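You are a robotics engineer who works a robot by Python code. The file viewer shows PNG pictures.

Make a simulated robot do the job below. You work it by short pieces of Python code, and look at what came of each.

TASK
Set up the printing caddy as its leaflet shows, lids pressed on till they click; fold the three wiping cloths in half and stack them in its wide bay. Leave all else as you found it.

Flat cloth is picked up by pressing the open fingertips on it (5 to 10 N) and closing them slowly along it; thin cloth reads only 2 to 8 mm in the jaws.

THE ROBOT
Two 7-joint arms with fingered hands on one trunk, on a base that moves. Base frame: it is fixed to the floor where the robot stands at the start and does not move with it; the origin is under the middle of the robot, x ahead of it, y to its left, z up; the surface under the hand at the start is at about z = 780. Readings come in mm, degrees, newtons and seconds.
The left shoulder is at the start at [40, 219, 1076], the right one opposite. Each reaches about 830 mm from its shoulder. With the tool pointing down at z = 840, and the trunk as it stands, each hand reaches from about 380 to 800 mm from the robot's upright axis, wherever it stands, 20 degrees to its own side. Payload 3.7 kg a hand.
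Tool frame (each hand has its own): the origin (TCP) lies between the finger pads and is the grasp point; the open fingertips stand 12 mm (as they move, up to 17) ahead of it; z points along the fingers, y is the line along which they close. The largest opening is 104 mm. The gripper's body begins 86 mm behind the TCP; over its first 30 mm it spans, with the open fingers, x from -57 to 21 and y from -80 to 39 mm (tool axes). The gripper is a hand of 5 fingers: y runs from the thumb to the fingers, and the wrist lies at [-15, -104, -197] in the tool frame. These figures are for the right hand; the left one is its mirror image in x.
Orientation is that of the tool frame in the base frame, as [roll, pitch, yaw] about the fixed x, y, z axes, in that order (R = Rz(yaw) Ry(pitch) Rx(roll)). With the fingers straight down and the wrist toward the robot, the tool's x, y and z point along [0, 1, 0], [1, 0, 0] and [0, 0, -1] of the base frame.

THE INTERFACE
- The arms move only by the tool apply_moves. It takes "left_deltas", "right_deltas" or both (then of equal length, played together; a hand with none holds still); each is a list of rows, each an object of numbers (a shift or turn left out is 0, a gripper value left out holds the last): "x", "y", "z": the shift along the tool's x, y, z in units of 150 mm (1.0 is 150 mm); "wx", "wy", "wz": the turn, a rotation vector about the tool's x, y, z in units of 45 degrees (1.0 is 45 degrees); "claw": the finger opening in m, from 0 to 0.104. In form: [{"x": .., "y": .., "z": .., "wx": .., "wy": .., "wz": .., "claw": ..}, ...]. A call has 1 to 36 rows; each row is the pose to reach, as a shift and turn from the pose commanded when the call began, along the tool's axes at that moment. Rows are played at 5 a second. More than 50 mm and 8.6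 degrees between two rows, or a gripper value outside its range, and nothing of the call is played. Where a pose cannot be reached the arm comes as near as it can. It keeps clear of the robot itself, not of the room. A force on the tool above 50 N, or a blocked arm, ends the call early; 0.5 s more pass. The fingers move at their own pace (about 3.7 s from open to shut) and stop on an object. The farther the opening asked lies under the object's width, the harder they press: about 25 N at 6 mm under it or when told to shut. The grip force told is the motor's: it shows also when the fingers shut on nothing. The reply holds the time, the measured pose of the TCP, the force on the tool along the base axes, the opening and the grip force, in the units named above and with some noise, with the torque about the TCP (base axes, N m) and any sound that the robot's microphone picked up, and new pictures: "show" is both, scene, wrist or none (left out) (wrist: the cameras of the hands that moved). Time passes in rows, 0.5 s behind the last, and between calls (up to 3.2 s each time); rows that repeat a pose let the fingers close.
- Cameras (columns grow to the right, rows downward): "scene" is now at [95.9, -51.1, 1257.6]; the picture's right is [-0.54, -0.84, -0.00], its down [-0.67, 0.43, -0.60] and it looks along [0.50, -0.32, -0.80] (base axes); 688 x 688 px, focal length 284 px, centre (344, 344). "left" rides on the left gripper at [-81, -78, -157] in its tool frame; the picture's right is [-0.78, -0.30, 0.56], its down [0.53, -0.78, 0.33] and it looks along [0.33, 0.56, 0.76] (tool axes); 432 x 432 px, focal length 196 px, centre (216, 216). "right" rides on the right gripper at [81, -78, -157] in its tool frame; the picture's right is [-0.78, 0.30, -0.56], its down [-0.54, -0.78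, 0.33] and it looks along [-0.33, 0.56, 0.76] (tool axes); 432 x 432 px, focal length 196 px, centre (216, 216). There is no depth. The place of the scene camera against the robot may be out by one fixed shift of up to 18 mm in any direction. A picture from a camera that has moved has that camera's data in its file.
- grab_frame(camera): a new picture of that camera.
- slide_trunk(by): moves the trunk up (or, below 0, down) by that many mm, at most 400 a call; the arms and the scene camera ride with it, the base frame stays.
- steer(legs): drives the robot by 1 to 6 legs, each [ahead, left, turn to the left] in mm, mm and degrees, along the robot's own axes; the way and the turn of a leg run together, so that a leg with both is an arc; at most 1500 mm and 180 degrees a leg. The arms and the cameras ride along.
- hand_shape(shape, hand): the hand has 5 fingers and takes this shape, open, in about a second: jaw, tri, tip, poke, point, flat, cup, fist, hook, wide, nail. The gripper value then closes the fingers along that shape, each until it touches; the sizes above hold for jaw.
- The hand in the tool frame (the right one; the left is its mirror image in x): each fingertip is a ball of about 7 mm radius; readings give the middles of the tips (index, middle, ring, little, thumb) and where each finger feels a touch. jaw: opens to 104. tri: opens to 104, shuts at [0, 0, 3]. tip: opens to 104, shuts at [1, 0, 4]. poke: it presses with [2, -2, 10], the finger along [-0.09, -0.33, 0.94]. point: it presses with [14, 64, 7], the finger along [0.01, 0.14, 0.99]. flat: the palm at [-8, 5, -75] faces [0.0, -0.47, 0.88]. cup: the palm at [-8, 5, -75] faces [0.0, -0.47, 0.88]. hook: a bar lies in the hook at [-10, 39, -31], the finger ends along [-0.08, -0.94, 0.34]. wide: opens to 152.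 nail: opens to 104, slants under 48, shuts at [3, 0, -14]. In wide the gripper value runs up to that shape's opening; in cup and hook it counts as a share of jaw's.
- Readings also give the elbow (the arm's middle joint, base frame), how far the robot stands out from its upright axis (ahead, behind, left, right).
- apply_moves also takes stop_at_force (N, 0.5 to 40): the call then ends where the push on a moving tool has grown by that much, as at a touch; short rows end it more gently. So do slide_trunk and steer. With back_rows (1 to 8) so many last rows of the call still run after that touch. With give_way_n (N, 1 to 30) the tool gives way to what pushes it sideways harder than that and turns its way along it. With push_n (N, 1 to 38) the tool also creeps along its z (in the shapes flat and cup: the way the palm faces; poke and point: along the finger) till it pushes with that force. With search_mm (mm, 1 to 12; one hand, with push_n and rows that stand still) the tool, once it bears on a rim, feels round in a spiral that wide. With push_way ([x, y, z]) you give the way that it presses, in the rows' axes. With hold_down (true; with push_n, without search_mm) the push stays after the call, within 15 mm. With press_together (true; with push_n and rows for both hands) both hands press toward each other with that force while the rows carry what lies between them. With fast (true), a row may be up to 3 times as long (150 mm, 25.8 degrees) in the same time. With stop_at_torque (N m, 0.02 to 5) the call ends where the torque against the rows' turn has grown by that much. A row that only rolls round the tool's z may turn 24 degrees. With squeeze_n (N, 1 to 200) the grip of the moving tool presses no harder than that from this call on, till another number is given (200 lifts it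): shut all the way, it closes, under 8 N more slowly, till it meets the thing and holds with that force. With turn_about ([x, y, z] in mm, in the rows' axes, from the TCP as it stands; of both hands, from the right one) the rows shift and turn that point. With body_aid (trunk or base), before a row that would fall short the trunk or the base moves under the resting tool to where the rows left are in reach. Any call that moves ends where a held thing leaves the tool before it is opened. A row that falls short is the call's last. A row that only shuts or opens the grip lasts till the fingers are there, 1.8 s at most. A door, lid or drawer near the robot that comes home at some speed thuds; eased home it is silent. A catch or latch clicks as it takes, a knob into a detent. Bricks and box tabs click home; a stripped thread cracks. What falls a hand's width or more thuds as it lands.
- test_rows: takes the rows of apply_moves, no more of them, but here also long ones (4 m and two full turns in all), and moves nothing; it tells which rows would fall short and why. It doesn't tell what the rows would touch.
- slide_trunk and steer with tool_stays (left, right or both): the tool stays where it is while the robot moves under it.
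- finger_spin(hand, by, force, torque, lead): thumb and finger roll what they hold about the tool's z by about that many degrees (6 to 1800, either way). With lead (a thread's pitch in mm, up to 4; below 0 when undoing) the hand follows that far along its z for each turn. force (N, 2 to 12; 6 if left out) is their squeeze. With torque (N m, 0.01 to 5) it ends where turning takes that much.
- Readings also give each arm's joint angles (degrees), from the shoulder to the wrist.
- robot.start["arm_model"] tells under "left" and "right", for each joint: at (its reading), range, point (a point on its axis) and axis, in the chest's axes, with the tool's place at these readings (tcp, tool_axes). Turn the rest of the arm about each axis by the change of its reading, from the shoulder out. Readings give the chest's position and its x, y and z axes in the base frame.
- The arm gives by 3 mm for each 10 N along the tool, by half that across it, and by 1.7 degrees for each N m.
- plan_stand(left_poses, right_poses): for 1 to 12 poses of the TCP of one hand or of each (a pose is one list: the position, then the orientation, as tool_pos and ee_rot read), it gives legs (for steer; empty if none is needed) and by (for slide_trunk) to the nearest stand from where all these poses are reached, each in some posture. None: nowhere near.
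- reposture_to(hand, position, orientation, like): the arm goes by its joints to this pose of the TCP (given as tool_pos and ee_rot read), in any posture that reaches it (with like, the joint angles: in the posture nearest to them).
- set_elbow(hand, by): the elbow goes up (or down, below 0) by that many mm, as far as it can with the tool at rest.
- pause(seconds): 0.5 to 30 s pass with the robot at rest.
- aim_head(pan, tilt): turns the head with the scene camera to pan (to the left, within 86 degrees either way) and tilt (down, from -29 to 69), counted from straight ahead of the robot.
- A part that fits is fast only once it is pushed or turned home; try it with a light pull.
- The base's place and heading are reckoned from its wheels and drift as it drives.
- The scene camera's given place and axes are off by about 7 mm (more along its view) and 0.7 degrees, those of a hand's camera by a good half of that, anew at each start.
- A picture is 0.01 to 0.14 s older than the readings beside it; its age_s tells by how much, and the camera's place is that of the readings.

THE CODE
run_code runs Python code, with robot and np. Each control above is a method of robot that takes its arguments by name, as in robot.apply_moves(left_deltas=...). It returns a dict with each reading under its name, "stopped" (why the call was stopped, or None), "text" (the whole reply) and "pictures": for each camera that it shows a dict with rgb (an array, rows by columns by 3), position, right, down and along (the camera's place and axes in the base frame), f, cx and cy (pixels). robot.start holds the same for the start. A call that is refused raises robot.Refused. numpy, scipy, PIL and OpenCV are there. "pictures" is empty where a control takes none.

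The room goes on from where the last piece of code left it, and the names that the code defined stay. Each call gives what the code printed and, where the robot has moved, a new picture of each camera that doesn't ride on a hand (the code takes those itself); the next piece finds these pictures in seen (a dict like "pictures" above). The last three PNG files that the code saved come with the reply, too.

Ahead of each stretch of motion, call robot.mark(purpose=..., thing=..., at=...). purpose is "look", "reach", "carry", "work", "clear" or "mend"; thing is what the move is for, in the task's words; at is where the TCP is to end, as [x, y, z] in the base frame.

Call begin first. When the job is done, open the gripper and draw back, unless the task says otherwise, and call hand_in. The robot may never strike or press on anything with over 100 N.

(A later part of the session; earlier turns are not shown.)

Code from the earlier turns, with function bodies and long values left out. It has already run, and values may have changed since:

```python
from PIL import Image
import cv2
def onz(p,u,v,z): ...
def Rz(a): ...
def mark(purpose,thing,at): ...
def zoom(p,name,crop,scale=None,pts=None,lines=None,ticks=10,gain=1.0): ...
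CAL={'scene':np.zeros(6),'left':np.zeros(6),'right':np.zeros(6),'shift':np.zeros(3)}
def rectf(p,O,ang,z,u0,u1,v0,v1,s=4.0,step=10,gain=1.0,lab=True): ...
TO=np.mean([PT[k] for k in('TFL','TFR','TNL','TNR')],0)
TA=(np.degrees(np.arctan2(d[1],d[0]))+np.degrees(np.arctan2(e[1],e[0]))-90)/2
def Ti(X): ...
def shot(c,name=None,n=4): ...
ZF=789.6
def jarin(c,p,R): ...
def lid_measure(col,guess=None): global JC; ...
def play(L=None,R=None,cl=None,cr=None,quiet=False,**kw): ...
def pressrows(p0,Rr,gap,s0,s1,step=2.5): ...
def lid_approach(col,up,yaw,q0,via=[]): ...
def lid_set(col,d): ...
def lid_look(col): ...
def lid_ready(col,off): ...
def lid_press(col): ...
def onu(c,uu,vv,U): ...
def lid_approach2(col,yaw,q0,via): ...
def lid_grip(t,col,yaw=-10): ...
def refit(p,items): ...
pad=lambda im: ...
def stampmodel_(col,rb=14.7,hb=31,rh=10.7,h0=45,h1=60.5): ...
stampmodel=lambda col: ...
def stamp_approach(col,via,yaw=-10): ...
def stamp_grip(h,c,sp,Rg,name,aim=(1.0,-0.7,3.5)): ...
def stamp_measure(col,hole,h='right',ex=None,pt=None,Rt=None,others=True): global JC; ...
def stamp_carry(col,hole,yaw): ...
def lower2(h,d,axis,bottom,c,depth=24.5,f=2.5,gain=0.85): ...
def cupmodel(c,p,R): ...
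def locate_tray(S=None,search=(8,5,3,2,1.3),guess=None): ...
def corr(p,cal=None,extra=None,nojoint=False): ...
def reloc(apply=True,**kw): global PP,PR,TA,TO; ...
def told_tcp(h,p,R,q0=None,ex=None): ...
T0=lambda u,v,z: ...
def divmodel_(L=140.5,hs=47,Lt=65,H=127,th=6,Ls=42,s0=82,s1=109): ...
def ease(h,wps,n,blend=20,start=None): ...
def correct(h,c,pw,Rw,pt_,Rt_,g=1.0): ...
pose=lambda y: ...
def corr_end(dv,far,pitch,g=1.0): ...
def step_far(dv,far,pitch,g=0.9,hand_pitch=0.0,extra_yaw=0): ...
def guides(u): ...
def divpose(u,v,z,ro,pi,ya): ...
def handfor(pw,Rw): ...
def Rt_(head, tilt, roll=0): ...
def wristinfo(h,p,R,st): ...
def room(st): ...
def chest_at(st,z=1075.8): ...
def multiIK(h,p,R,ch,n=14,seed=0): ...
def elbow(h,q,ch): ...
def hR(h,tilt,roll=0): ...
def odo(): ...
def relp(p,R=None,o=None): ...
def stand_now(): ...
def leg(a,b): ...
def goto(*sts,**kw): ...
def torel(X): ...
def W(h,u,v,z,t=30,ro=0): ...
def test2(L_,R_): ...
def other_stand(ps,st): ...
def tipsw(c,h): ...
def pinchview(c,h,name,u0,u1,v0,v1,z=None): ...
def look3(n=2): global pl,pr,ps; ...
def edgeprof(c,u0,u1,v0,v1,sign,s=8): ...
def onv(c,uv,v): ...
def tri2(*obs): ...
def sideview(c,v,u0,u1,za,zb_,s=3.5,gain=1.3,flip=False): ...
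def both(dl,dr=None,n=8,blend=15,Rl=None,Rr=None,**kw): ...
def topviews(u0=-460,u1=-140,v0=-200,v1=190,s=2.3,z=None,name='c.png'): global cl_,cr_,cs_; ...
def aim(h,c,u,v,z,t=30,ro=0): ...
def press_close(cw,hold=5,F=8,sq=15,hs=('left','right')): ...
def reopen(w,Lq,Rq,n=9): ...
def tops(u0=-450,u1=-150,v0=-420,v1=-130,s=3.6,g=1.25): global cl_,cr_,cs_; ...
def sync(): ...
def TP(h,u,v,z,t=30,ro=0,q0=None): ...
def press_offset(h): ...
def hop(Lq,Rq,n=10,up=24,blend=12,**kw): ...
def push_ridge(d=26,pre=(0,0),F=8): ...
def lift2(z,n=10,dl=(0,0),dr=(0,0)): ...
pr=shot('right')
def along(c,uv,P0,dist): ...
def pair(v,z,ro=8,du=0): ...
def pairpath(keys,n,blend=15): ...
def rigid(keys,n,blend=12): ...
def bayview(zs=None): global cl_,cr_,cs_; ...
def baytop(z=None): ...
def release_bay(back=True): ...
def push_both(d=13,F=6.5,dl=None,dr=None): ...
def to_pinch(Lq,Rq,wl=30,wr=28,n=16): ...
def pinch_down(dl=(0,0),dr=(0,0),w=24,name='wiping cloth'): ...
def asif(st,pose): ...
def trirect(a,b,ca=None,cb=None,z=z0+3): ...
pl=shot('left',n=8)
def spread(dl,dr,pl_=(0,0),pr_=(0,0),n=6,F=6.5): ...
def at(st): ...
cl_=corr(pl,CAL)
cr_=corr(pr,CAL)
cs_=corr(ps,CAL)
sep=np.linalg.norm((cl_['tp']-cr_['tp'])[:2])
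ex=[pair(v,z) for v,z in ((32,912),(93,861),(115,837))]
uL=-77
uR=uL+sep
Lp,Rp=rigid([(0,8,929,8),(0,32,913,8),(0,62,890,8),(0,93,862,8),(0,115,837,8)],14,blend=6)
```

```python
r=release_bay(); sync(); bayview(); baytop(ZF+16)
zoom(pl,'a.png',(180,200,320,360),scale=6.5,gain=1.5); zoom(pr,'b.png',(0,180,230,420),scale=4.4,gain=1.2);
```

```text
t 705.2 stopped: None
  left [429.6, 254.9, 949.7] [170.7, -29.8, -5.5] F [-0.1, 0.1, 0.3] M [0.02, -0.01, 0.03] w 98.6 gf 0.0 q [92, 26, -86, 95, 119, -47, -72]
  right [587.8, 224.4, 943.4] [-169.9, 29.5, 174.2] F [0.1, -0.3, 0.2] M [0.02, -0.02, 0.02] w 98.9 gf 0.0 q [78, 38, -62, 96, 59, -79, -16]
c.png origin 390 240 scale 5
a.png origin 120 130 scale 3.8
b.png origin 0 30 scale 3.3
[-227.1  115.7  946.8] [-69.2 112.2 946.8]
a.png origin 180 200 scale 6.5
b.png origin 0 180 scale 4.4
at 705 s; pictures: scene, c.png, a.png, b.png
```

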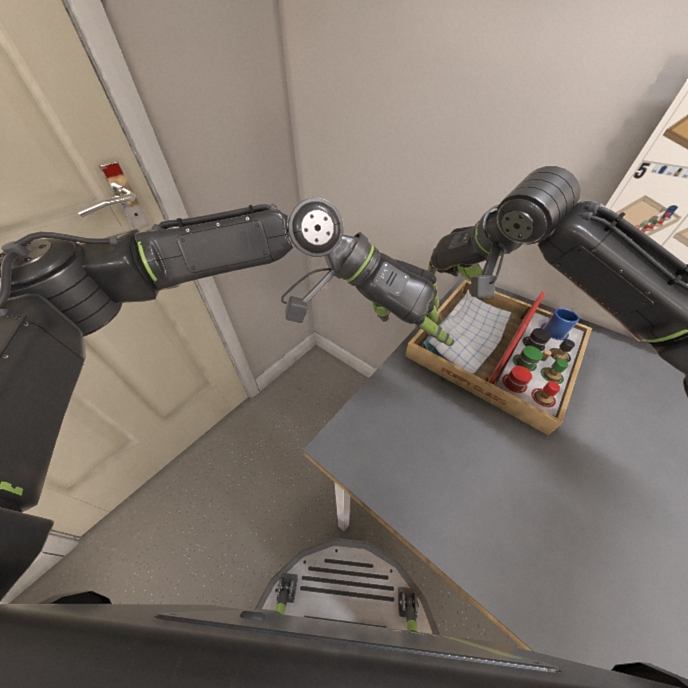

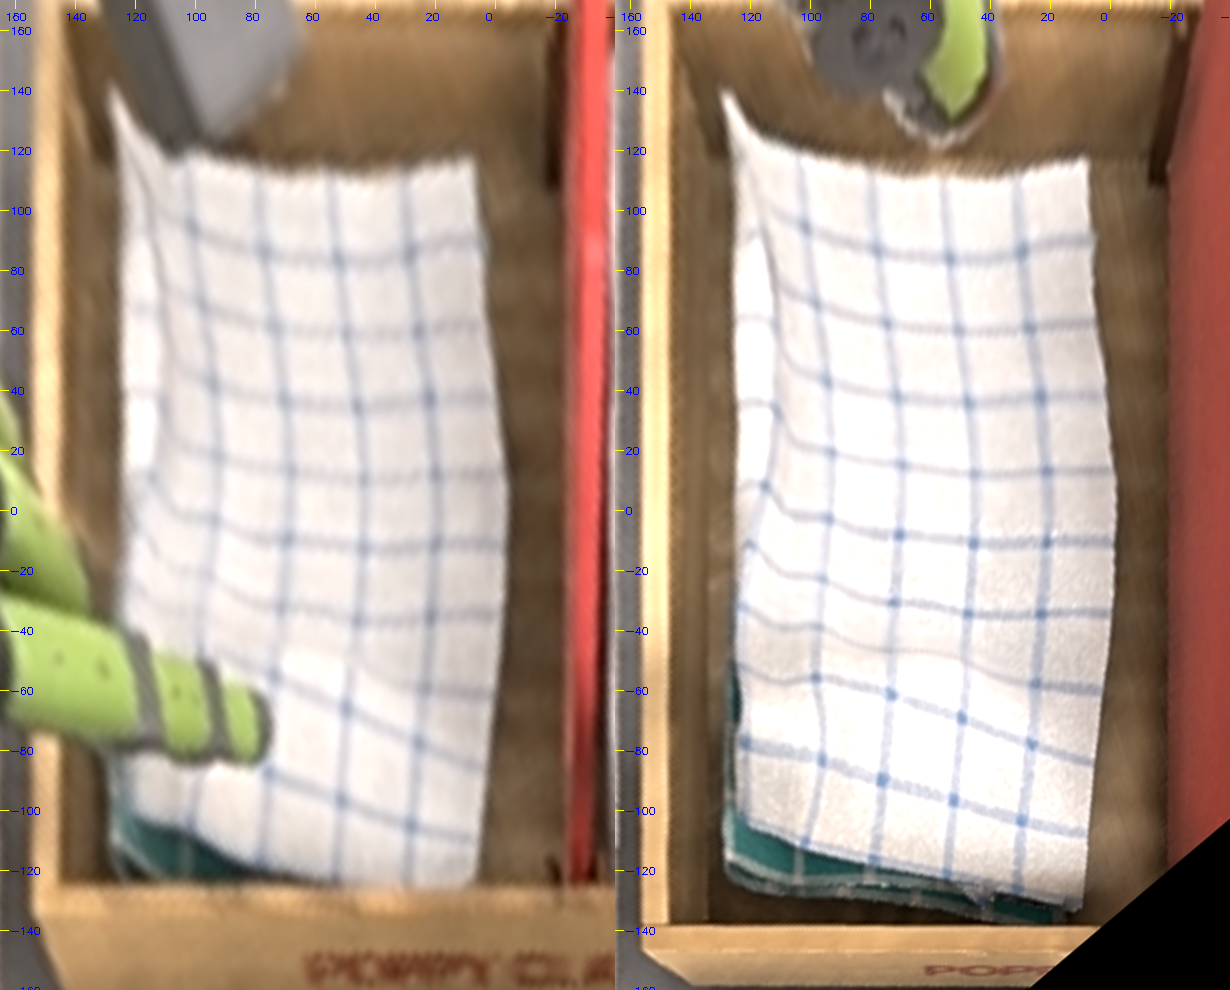

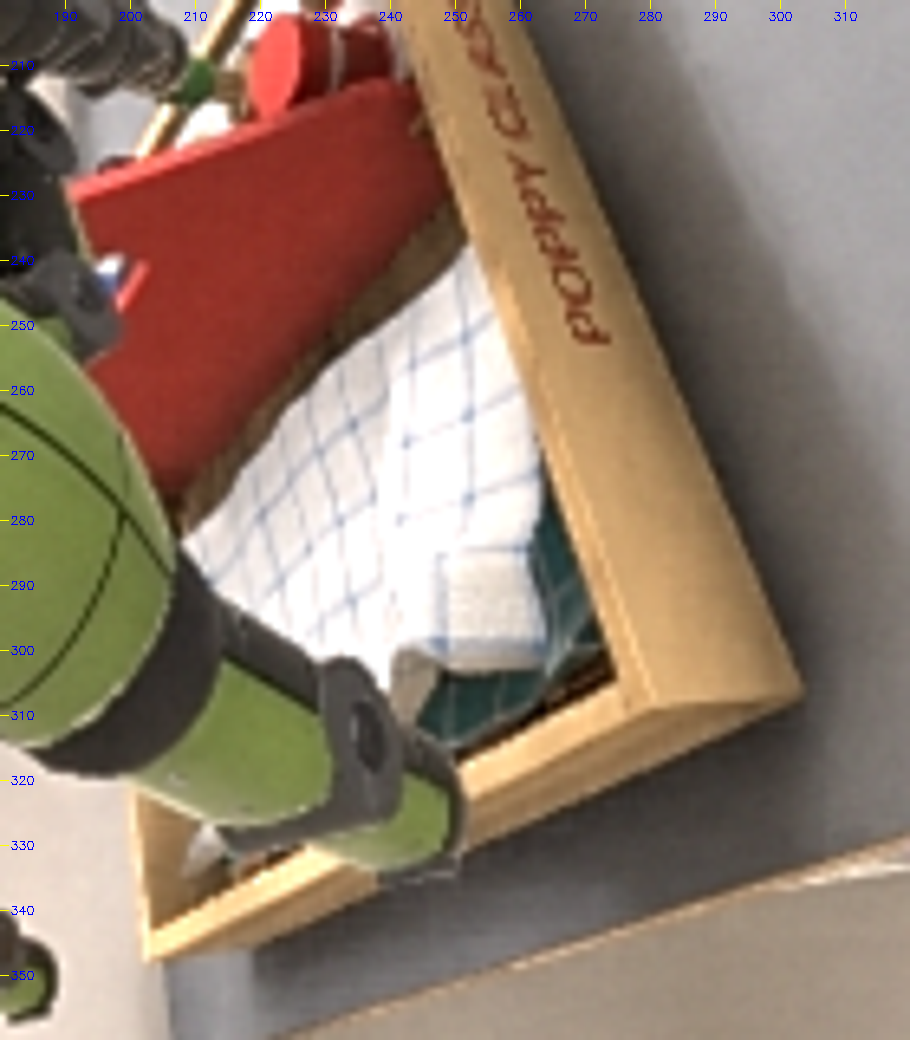

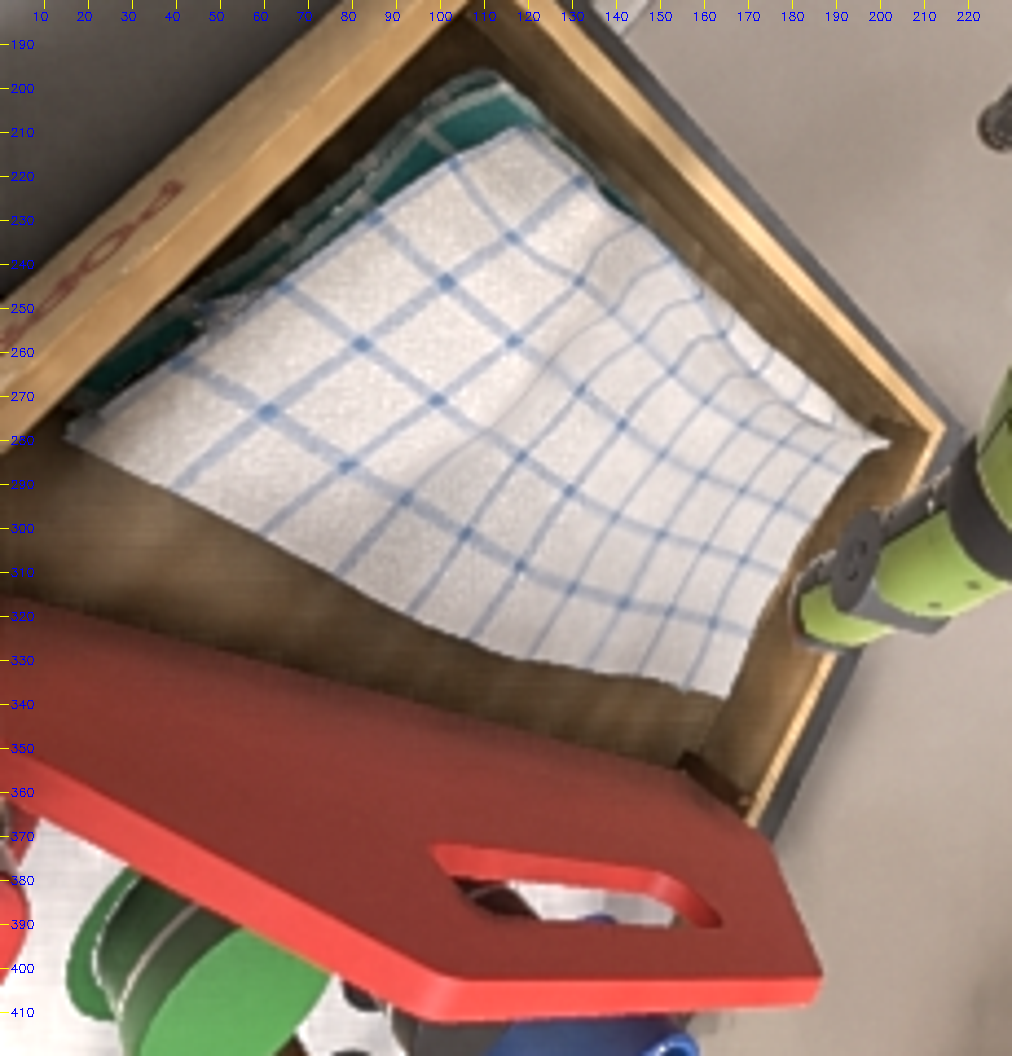

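```python
pr=shot('right',n=12); cr_=corr(pr,CAL); ps=shot('scene',n=10); cs_=corr(ps,CAL); pl=shot('left',n=10); cl_=corr(pl,CAL)
im=zoom(pr,None,(0,185,135,300),scale=9.5,gain=1.0); g=(255*(im/255.)**0.55).astype(np.uint8); Image.fromarray(g).save('a.png')
im=zoom(ps,None,(410,280,530,385),scale=10,gain=1.0); g=(255*(im/255.)**0.8).astype(np.uint8); Image.fromarray(g).save('b.png')
im=zoom(pl,None,(200,230,290,345),scale=9.5,gain=1.0); g=(255*(im/255.)**0.7).astype(np.uint8); Image.fromarray(g).save('c.png')
print(Ti(cr_['position']),Ti(cl_['position']),Ti(cs_['position']))
```

```text
[-219.7   49.2 1053.9] [-373.4  202.8 1028.4] [-557.3   -6.4 1276.8]
at 705 s; pictures: a.png, b.png, c.png
```

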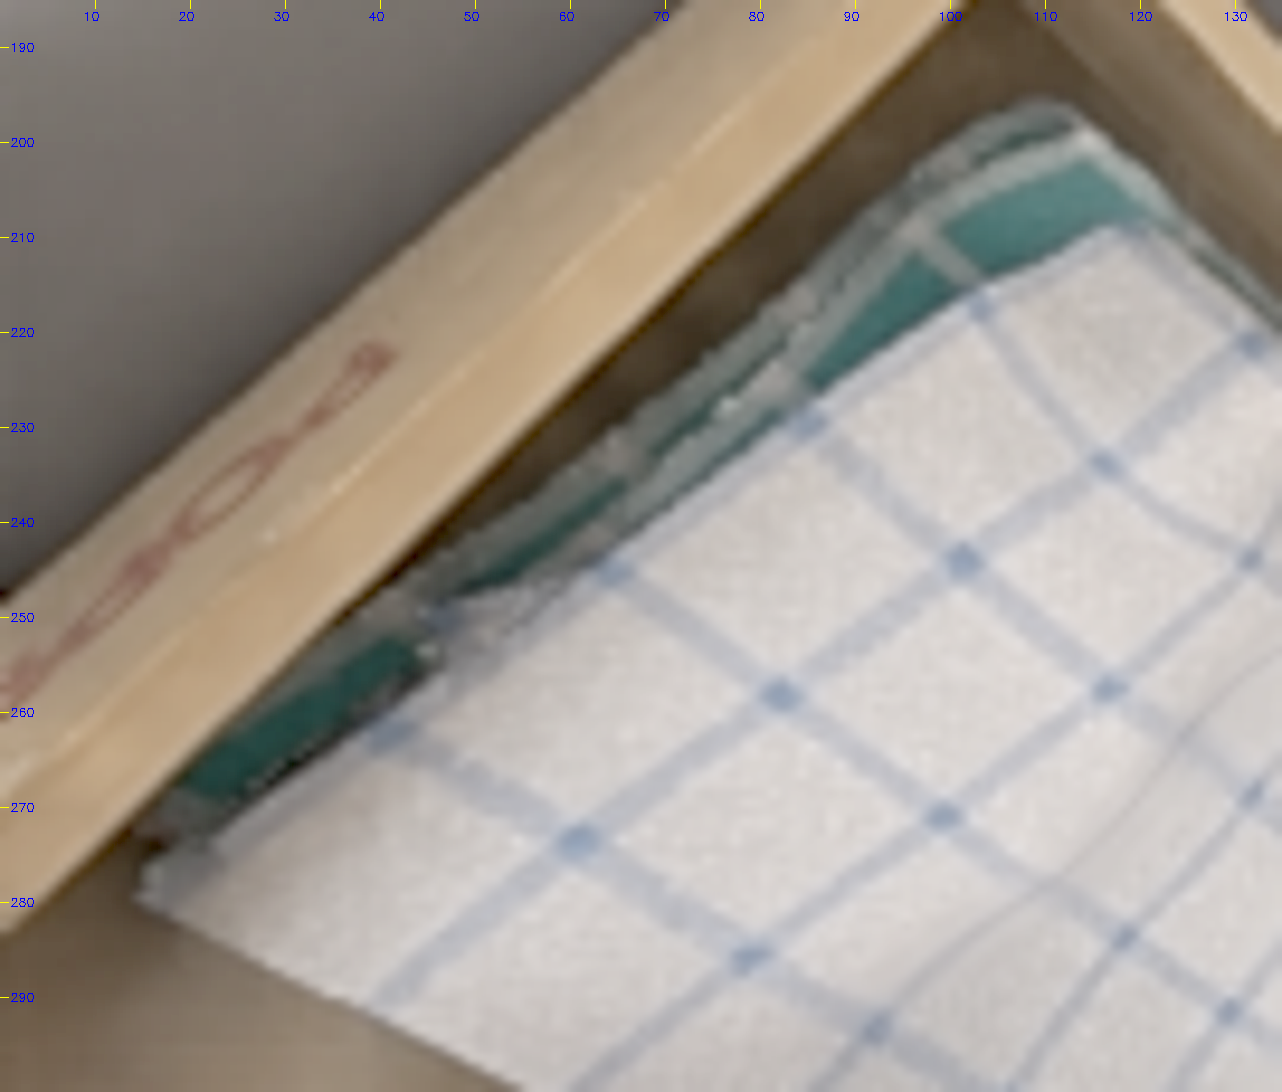

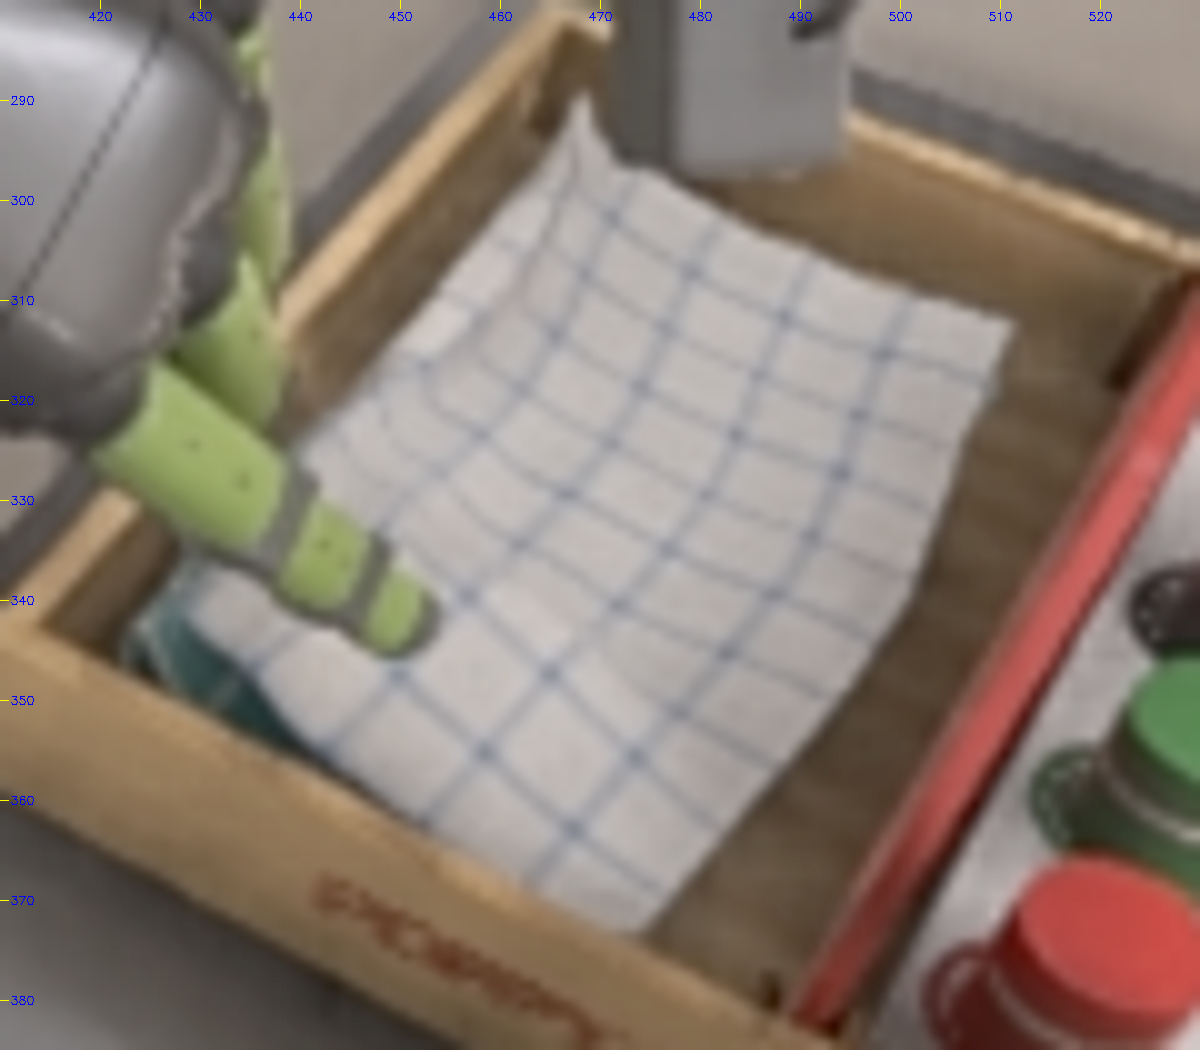

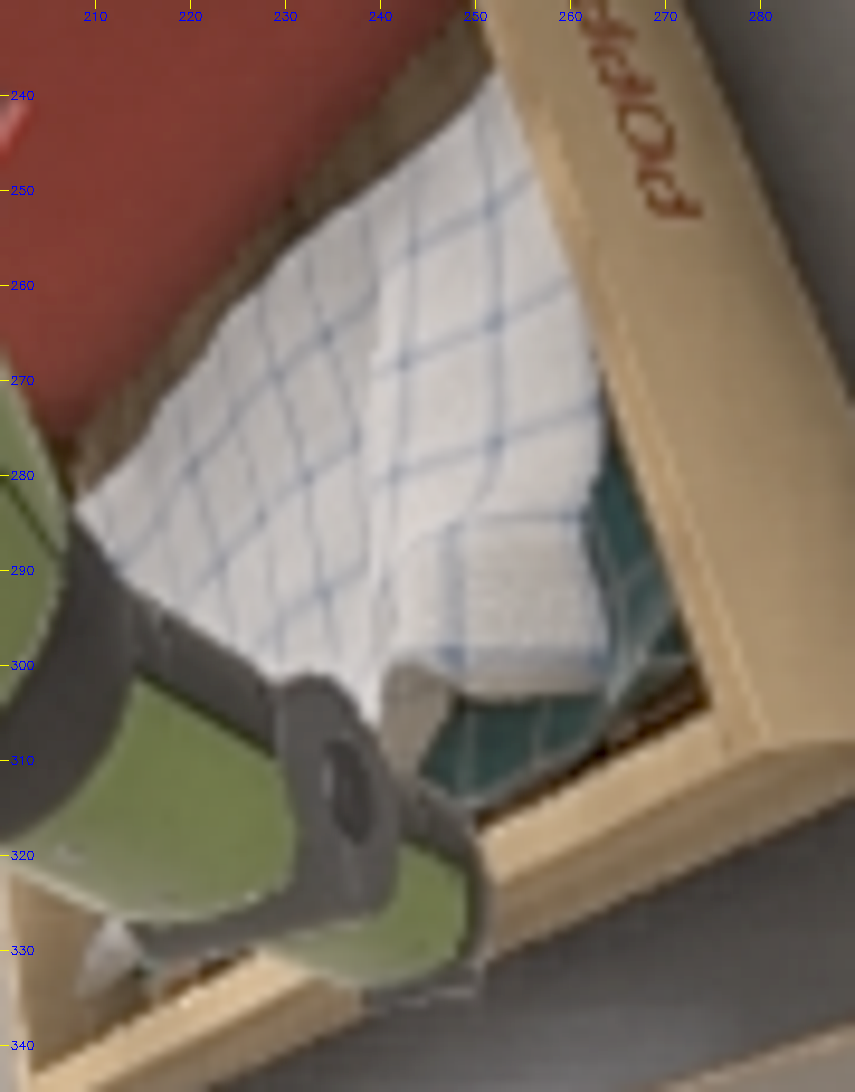

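```python
G={'r0 l5':((119,209),(262,299)),'r0 l6':((103,217),(261,284.5)),'r0 l7':((85,230),(262,273)),'r0 l8':((64,245),(259,260)),'r0 l9':((41,262),(255,249)),
'r1 l5':((132,221),(247.5,299)),'r1 l6':((116,234),(248,285)),'r1 l7':((101,244),(252,277)),'r1 l8':((82,258),(252,264)),'r1 l9':((61,273),(251,252)),
'r2 l7':((117,257.5),(241,280)),'r2 l8':((99,271),(242.5,268)),'r2 l9':((79,286),(243,256))}
for k,(a,b) in G.items(): print(k,tri2((cr_,a),(cl_,b)))
for k,a,b in [('far crease',(202,281),(468,289.5)),('far right',(165,338),(511.5,312.5)),('r5 l9',(118,308.5),(487.5,339)),('r5 l7',(141.5,276.5),(467,329.5)),('r8 l8',(152,301),(483.5,323.5))]:
    print(k,tri2((cr_,a),(cs_,b)))
for z in (800,806,812): print(z,[np.round(Ti(onz(cr_,*uv,z))) for uv in [(46,249),(58,246),(46,257),(15,279)]])
Image.fromarray((255*(rectf(cr_,TO,TA,806,-150,-40,-15,140,s=8,step=10)/255.)**0.55).astype(np.uint8)).save('a.png')
```

```text
r0 l5 (array([-104.8,  121.2,  810.8]), [np.float64(0.7), np.float64(0.5)])
r0 l6 (array([-113.4,  101. ,  811.2]), [np.float64(0.4), np.float64(0.3)])
r0 l7 (array([-113.4,   79.8,  800.4]), [np.float64(1.3), np.float64(0.7)])
r0 l8 (array([-118.4,   56.2,  800.9]), [np.float64(2.7), np.float64(1.3)])
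r0 l9 (array([-123.2,   34.2,  804.6]), [np.float64(5.8), np.float64(2.4)])
r1 l5 (array([-90.4, 115.8, 828.7]), [np.float64(0.6), np.float64(0.5)])
r1 l6 (array([-92. ,  93.1, 821.4]), [np.float64(0.5), np.float64(0.3)])
r1 l7 (array([-89.5,  76.7, 805.4]), [np.float64(1.3), np.float64(0.7)])
r1 l8 (array([-93.8,  53. , 800.2]), [np.float64(1.1), np.float64(0.6)])
r1 l9 (array([-99.8,  30.3, 798.6]), [np.float64(1.4), np.float64(0.6)])
r2 l7 (array([-66.5,  73. , 815.1]), [np.float64(0.9), np.float64(0.5)])
r2 l8 (array([-69.7,  49.8, 806.7]), [np.float64(0.9), np.float64(0.5)])
r2 l9 (array([-75.2,  26.1, 801.7]), [np.float64(0.8), np.float64(0.4)])
far crease (array([140.3, 128.4, 804.5]), [np.float64(0.1), np.float64(0.1)])
far right (array([127.3,   7.1, 797.4]), [np.float64(0.3), np.float64(0.2)])
r5 l9 (array([-11.3,  20.6, 806.1]), [np.float64(0.5), np.float64(0.3)])
r5 l7 (array([ -2.7,  70.3, 799.2]), [np.float64(0.4), np.float64(0.3)])
r8 l8 (array([ 60.6,  48.7, 784.4]), [np.float64(0.2), np.float64(0.1)])
800 [array([-130.,   43.,  800.]), array([-124.,   51.,  800.]), array([-125.,   37.,  800.]), array([-131.,    9.,  800.])]
806 [array([-132.,   43.,  806.]), array([-126.,   51.,  806.]), array([-127.,   37.,  806.]), array([-133.,   10.,  806.])]
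812 [array([-134.,   43.,  812.]), array([-128.,   51.,  812.]), array([-129.,   37.,  812.]), array([-135.,   11.,  812.])]
at 705 s; pictures: a.png
```

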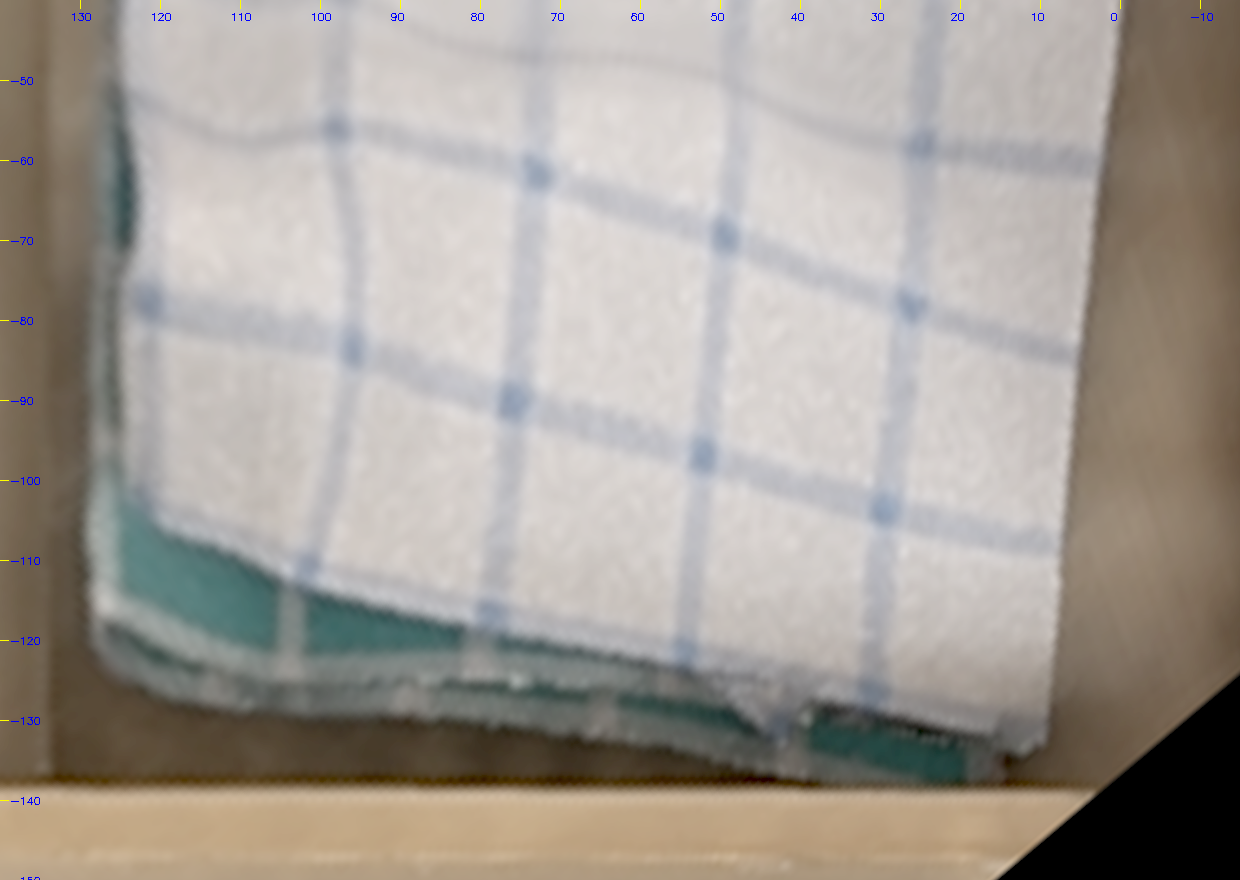

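```python
c2=dict(cl_); c2['position']=cl_['position']+Rz(TA)@np.array([-77.4+227.1,9.9-115.7,945.9-946.8])
for uv in [(358,251),(308,253),(296,268),(280,283),(252,298),(247,304),(228,318),(340,229),(322,240)]:
    print(uv,[np.round(Ti(onz(c2,*uv,z))) for z in (815,825)])
im=rectf(cr_,TO,TA,802,-150,150,-25,145,s=4,step=20).astype(float).mean(2)
g=np.clip((im-165)*4.2,0,255).astype(np.uint8); Image.fromarray(g).save('a.png')
# divider outline
Image.fromarray(sideview(cl_,-22,-160,160,780,940,s=3.5,gain=1.3)).save('b.png')
```

```text
(358, 251) [array([-127.,   27.,  815.]), array([-132.,   30.,  825.])]
(308, 253) [array([-75.,  -0., 815.]), array([-82.,   4., 825.])]
(296, 268) [array([-48.,   7., 815.]), array([-56.,  11., 825.])]
(280, 283) [array([-10.,  12., 815.]), array([-20.,  16., 825.])]
(252, 298) [array([ 65.,   8., 815.]), array([ 51.,  12., 825.])]
(247, 304) [array([ 84.,  12., 815.]), array([ 69.,  16., 825.])]
(228, 318) [array([161.,  14., 815.]), array([143.,  18., 825.])]
(340, 229) [array([-125.,   -2.,  815.]), array([-130.,    3.,  825.])]
(322, 240) [array([-100.,   -3.,  815.]), array([-106.,    1.,  825.])]
at 705 s; pictures: a.png, b.png
```

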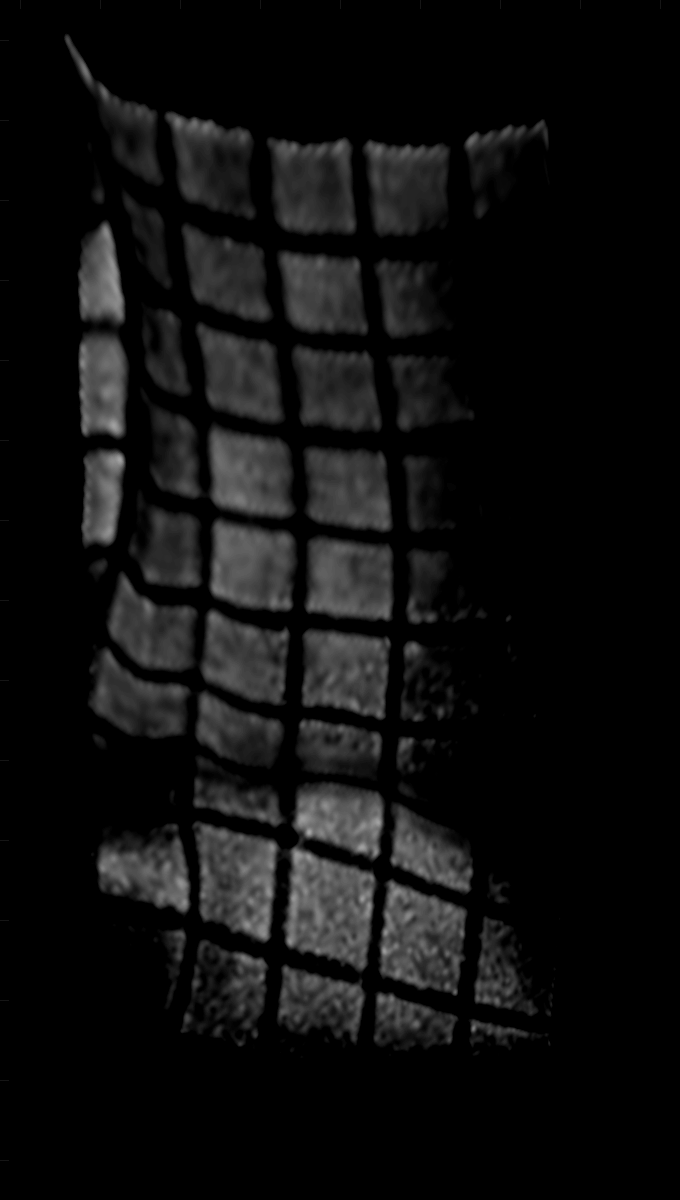

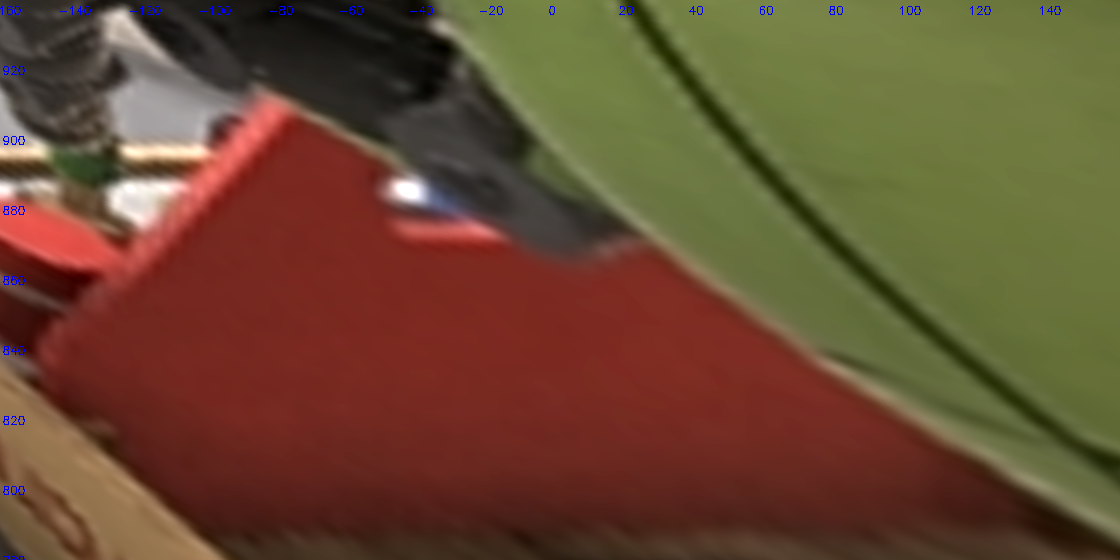

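```python
sync()
L1=TP('left',-198,113,868,30,12); R1=TP('right',-36,110,862,27,8)
L2=TP('left',-84,112,856,30,16); R2=TP('right',80,109,856,23,8)
L3=TP('left',-84,110,822,30,16); R3=TP('right',80,109,818,23,8)
r=test2([L1,L2,L3],[R1,R2,R3])
def wrist(h,pose): p,R=pose; return np.round(Ti(p+R@np.array([-15 if h=='right' else 15,-104,-197.])))
print(wrist('right',R1),wrist('right',R2),wrist('right',R3),'earlier',wrist('right',TP('right',78,115,832,30,8)))
```

```text
every row is in reach
left fingertips at the last pose, as now bent (base frame): [[560.0, 167.0, 840.0], [556.0, 242.0, 867.0], [567.0, 247.0, 881.0], [574.0, 250.0, 892.0], [580.0, 278.0, 807.0]]
right fingertips at the last pose, as now bent (base frame): [[741.0, 249.0, 802.0], [721.0, 198.0, 859.0], [732.0, 195.0, 874.0], [740.0, 194.0, 884.0], [721.0, 135.0, 819.0]]
[-111.   33. 1054.] [  18.   32. 1052.] [  17.   32. 1014.] earlier [  -7.   37. 1019.]
at 705 s; pictures: scene
```

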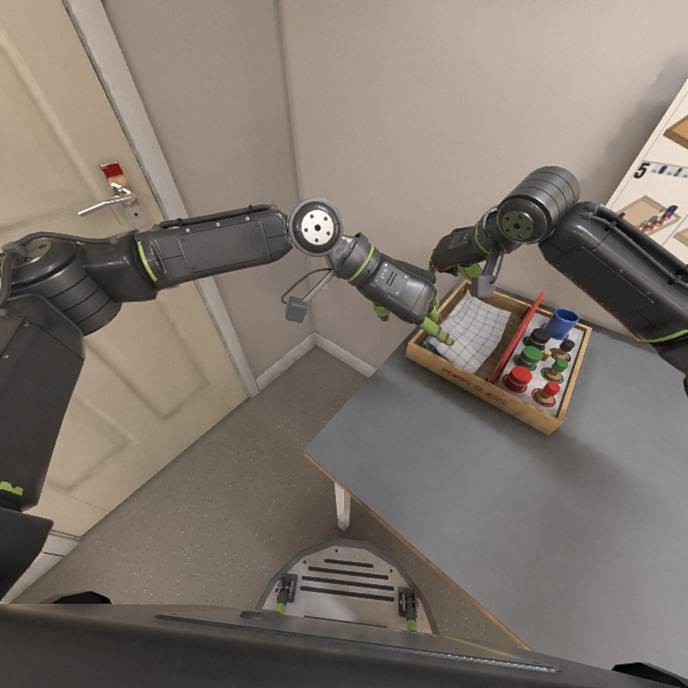

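```python
L1=TP('left',-198,113,868,30,-6); R1=TP('right',-36,110,866,27,0)
L2=TP('left',-84,112,856,30,-14); R2=TP('right',80,109,856,23,-7)
L3=TP('left',-84,110,822,30,-14); R3=TP('right',80,109,818,23,-7)
L4=TP('left',-90,0,925,30,0); R4=TP('right',85,0,925,25,4)
r=test2([L1,L2,L3,L4],[R1,R2,R3,R4])
def cam(h,pose): p,R=pose; return np.round(Ti(p+R@np.array([81 if h=='right' else -81,-78,-157.])))
for P in (R1,R2,R3,R4): print(wrist('right',P),cam('right',P))
```

```text
every row is in reach
left fingertips at the last pose, as now bent (base frame): [[533.0, 58.0, 927.0], [528.0, 123.0, 973.0], [538.0, 124.0, 988.0], [544.0, 124.0, 1000.0], [554.0, 173.0, 926.0]]
right fingertips at the last pose, as now bent (base frame): [[729.0, 142.0, 913.0], [706.0, 87.0, 966.0], [716.0, 83.0, 981.0], [724.0, 82.0, 991.0], [708.0, 27.0, 922.0]]
[-111.    7. 1045.] [-178.   33.  966.]
[  17.  -17. 1025.] [-55.  18. 954.]
[ 17. -17. 987.] [-56.  18. 916.]
[  17.  -90. 1113.] [ -53.  -70. 1035.]
at 705 s; pictures: scene
```

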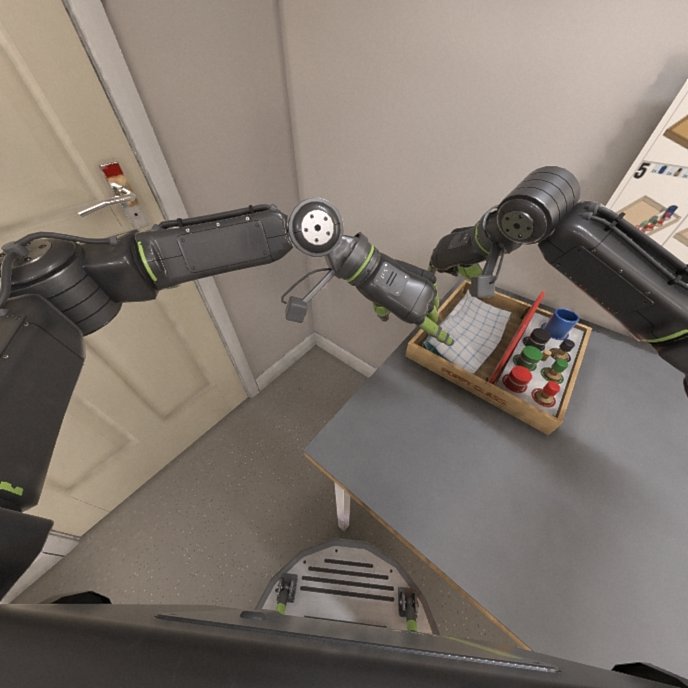

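```python
mark('mend','white wiping cloth',L1[0])
r=play(L=ease('left',[L1],6),R=ease('right',[R1],6),cl=26,cr=26); sync()
pr=shot('right',n=10); cr_=corr(pr,CAL); pl=shot('left',n=8); cl_=corr(pl,CAL)
print(Ti(cr_['position']),Ti(cl_['tp']),Ti(cr_['tp']))
Image.fromarray((255*(rectf(cr_,TO,TA,801,-150,-40,-15,140,s=8,step=10)/255.)**0.6).astype(np.uint8)).save('a.png')
Image.fromarray((255*(cv2.resize(pr['rgb'],None,fx=2.5,fy=2.5,interpolation=cv2.INTER_CUBIC)/255.)**0.8).astype(np.uint8)).save('b.png')
zoom(pl,'c.png',(150,170,330,350),scale=6,gain=1.4);
```

```text
t 707.6 stopped: None
  left [457.3, 245.4, 871.0] [-173.4, -30.0, -13.5] F [-0.2, 0.0, 0.4] M [0.03, -0.02, 0.03] w 27.8 gf 0.0 q [92, 17, -97, 90, 105, -44, -68]
  right [617.7, 215.6, 860.9] [-179.6, 26.9, 169.8] F [0.3, -0.6, 0.2] M [0.04, 0.01, 0.06] w 24.3 gf 0.1 q [66, 42, -60, 92, 58, -61, -20]
[-182.5   30.3  969.5] [-198.8  111.6  867.8] [-37.5 109.4 865.3]
c.png origin 150 170 scale 6
at 708 s; pictures: scene, a.png, b.png, c.png
```

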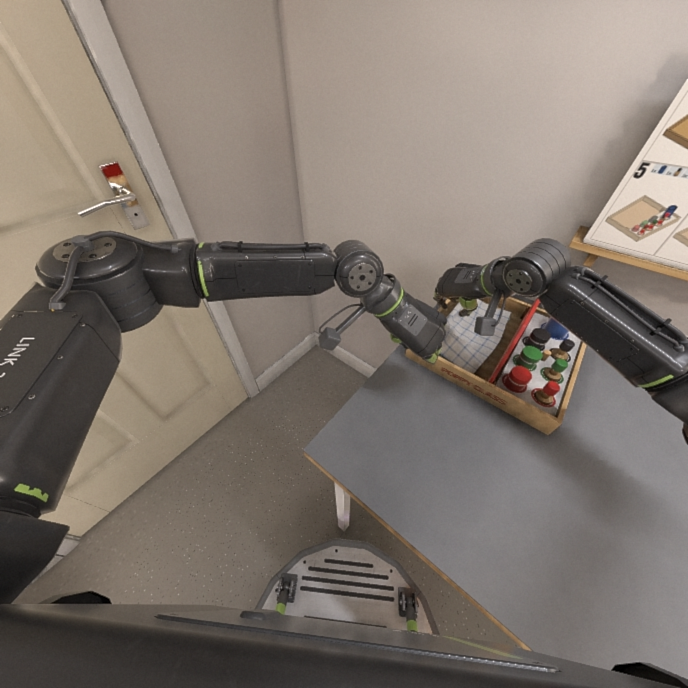

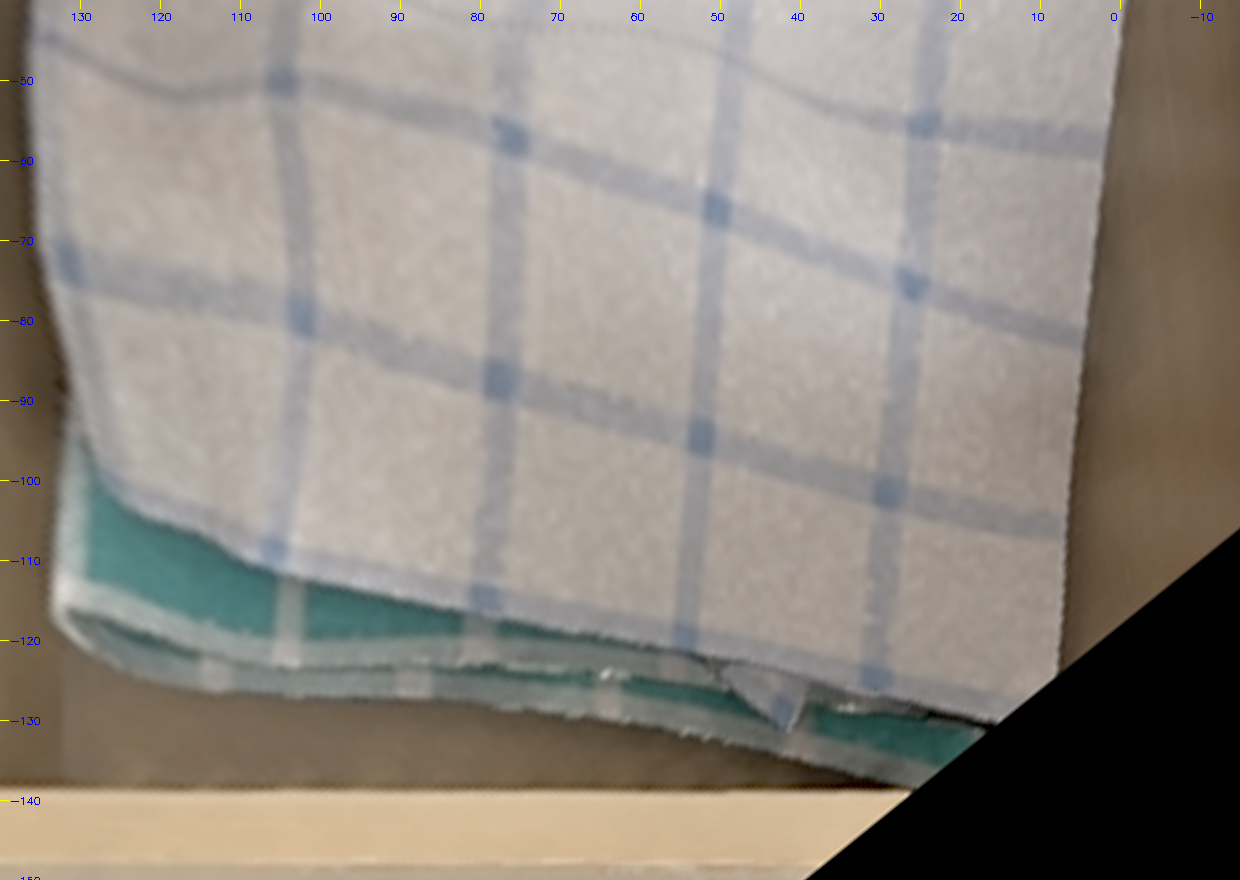

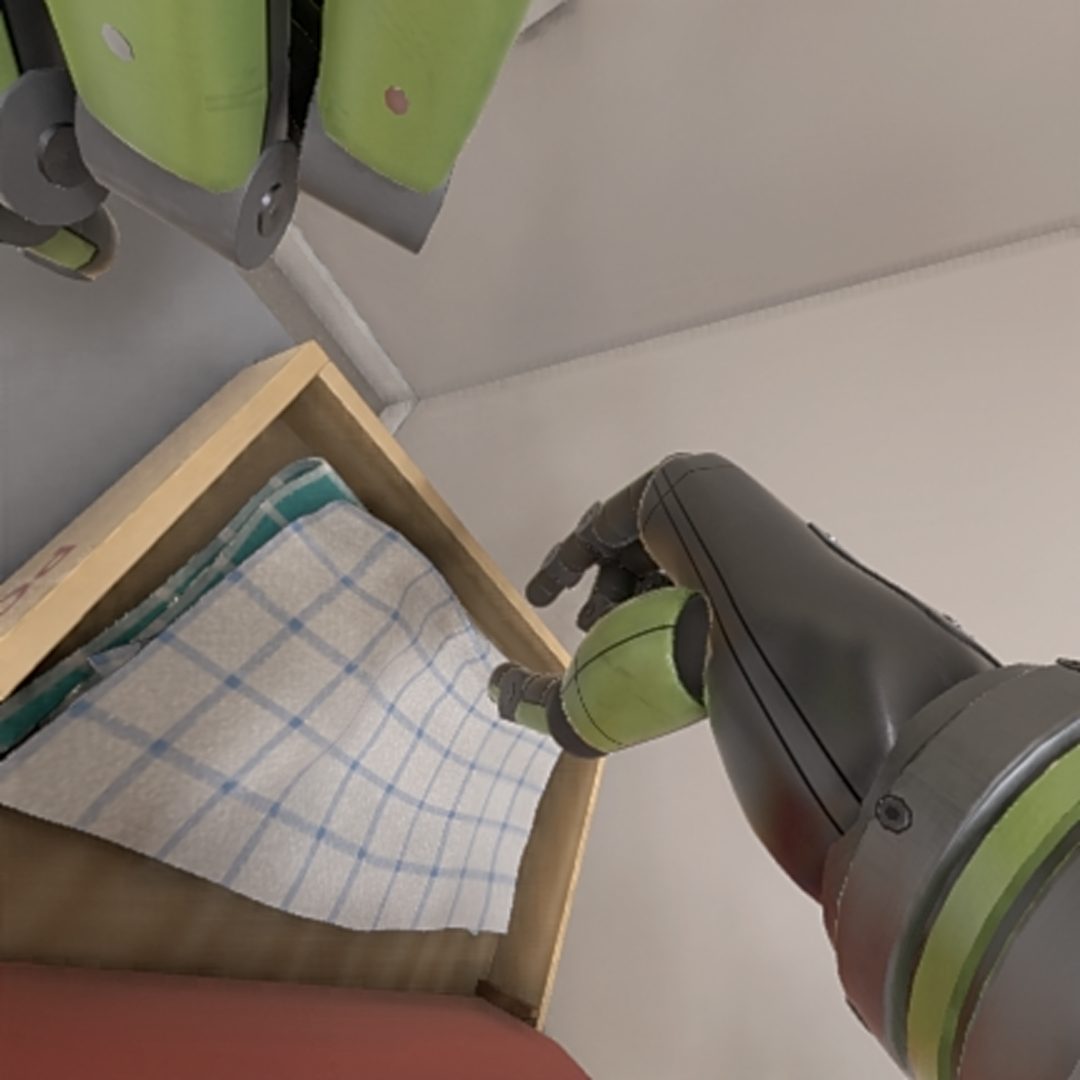

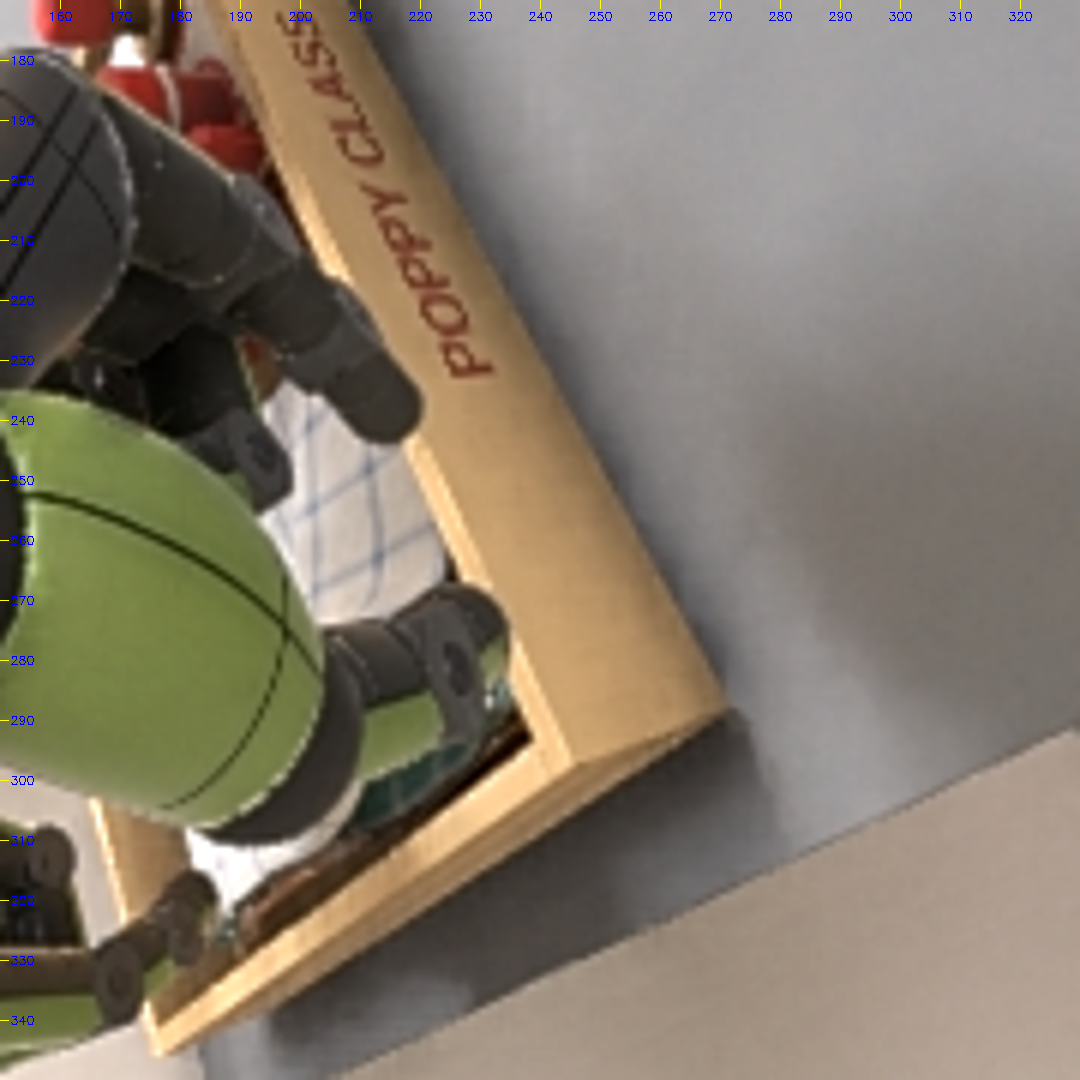

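```python
cr0=cr_; cl0=cl_
mark('mend','white wiping cloth',L2[0])
r=play(L=ease('left',[L2],7),R=ease('right',[R2],7),cl=26,cr=26); sync()
look3(8); cl_=corr(pl,CAL); cr_=corr(pr,CAL); cs_=corr(ps,CAL)
print(Ti(cl_['tp']),Ti(cr_['tp']),Ti(cl_['position']),Ti(cr_['position']))
zoom(pl,'a.png',(150,170,330,350),scale=6,gain=1.4); zoom(pr,'b.png',(0,80,260,340),scale=4,gain=1.15); zoom(ps,'c.png',(390,220,590,420),scale=5);
```

```text
t 709.7 stopped: None
  left [568.9, 225.2, 858.0] [-164.3, -29.1, -18.2] F [-0.3, -0.3, 0.2] M [0.06, -0.04, 0.05] w 27.8 gf 0.2 q [90, -6, -95, 50, 110, -54, -87]
  right [730.6, 193.8, 850.1] [173.1, 22.8, 166.8] F [-0.3, -0.6, 0.2] M [0.06, -0.04, 0.03] w 24.3 gf 0.0 q [69, 34, -55, 56, 78, -52, -52]
[-85.  111.8 855. ] [ 78.1 108.6 856. ] [-231.   162.9  963.3] [-59.5  16.6 959.4]
a.png origin 150 170 scale 6
b.png origin 0 80 scale 4
c.png origin 390 220 scale 5
at 710 s; pictures: scene, a.png, b.png, c.png
```

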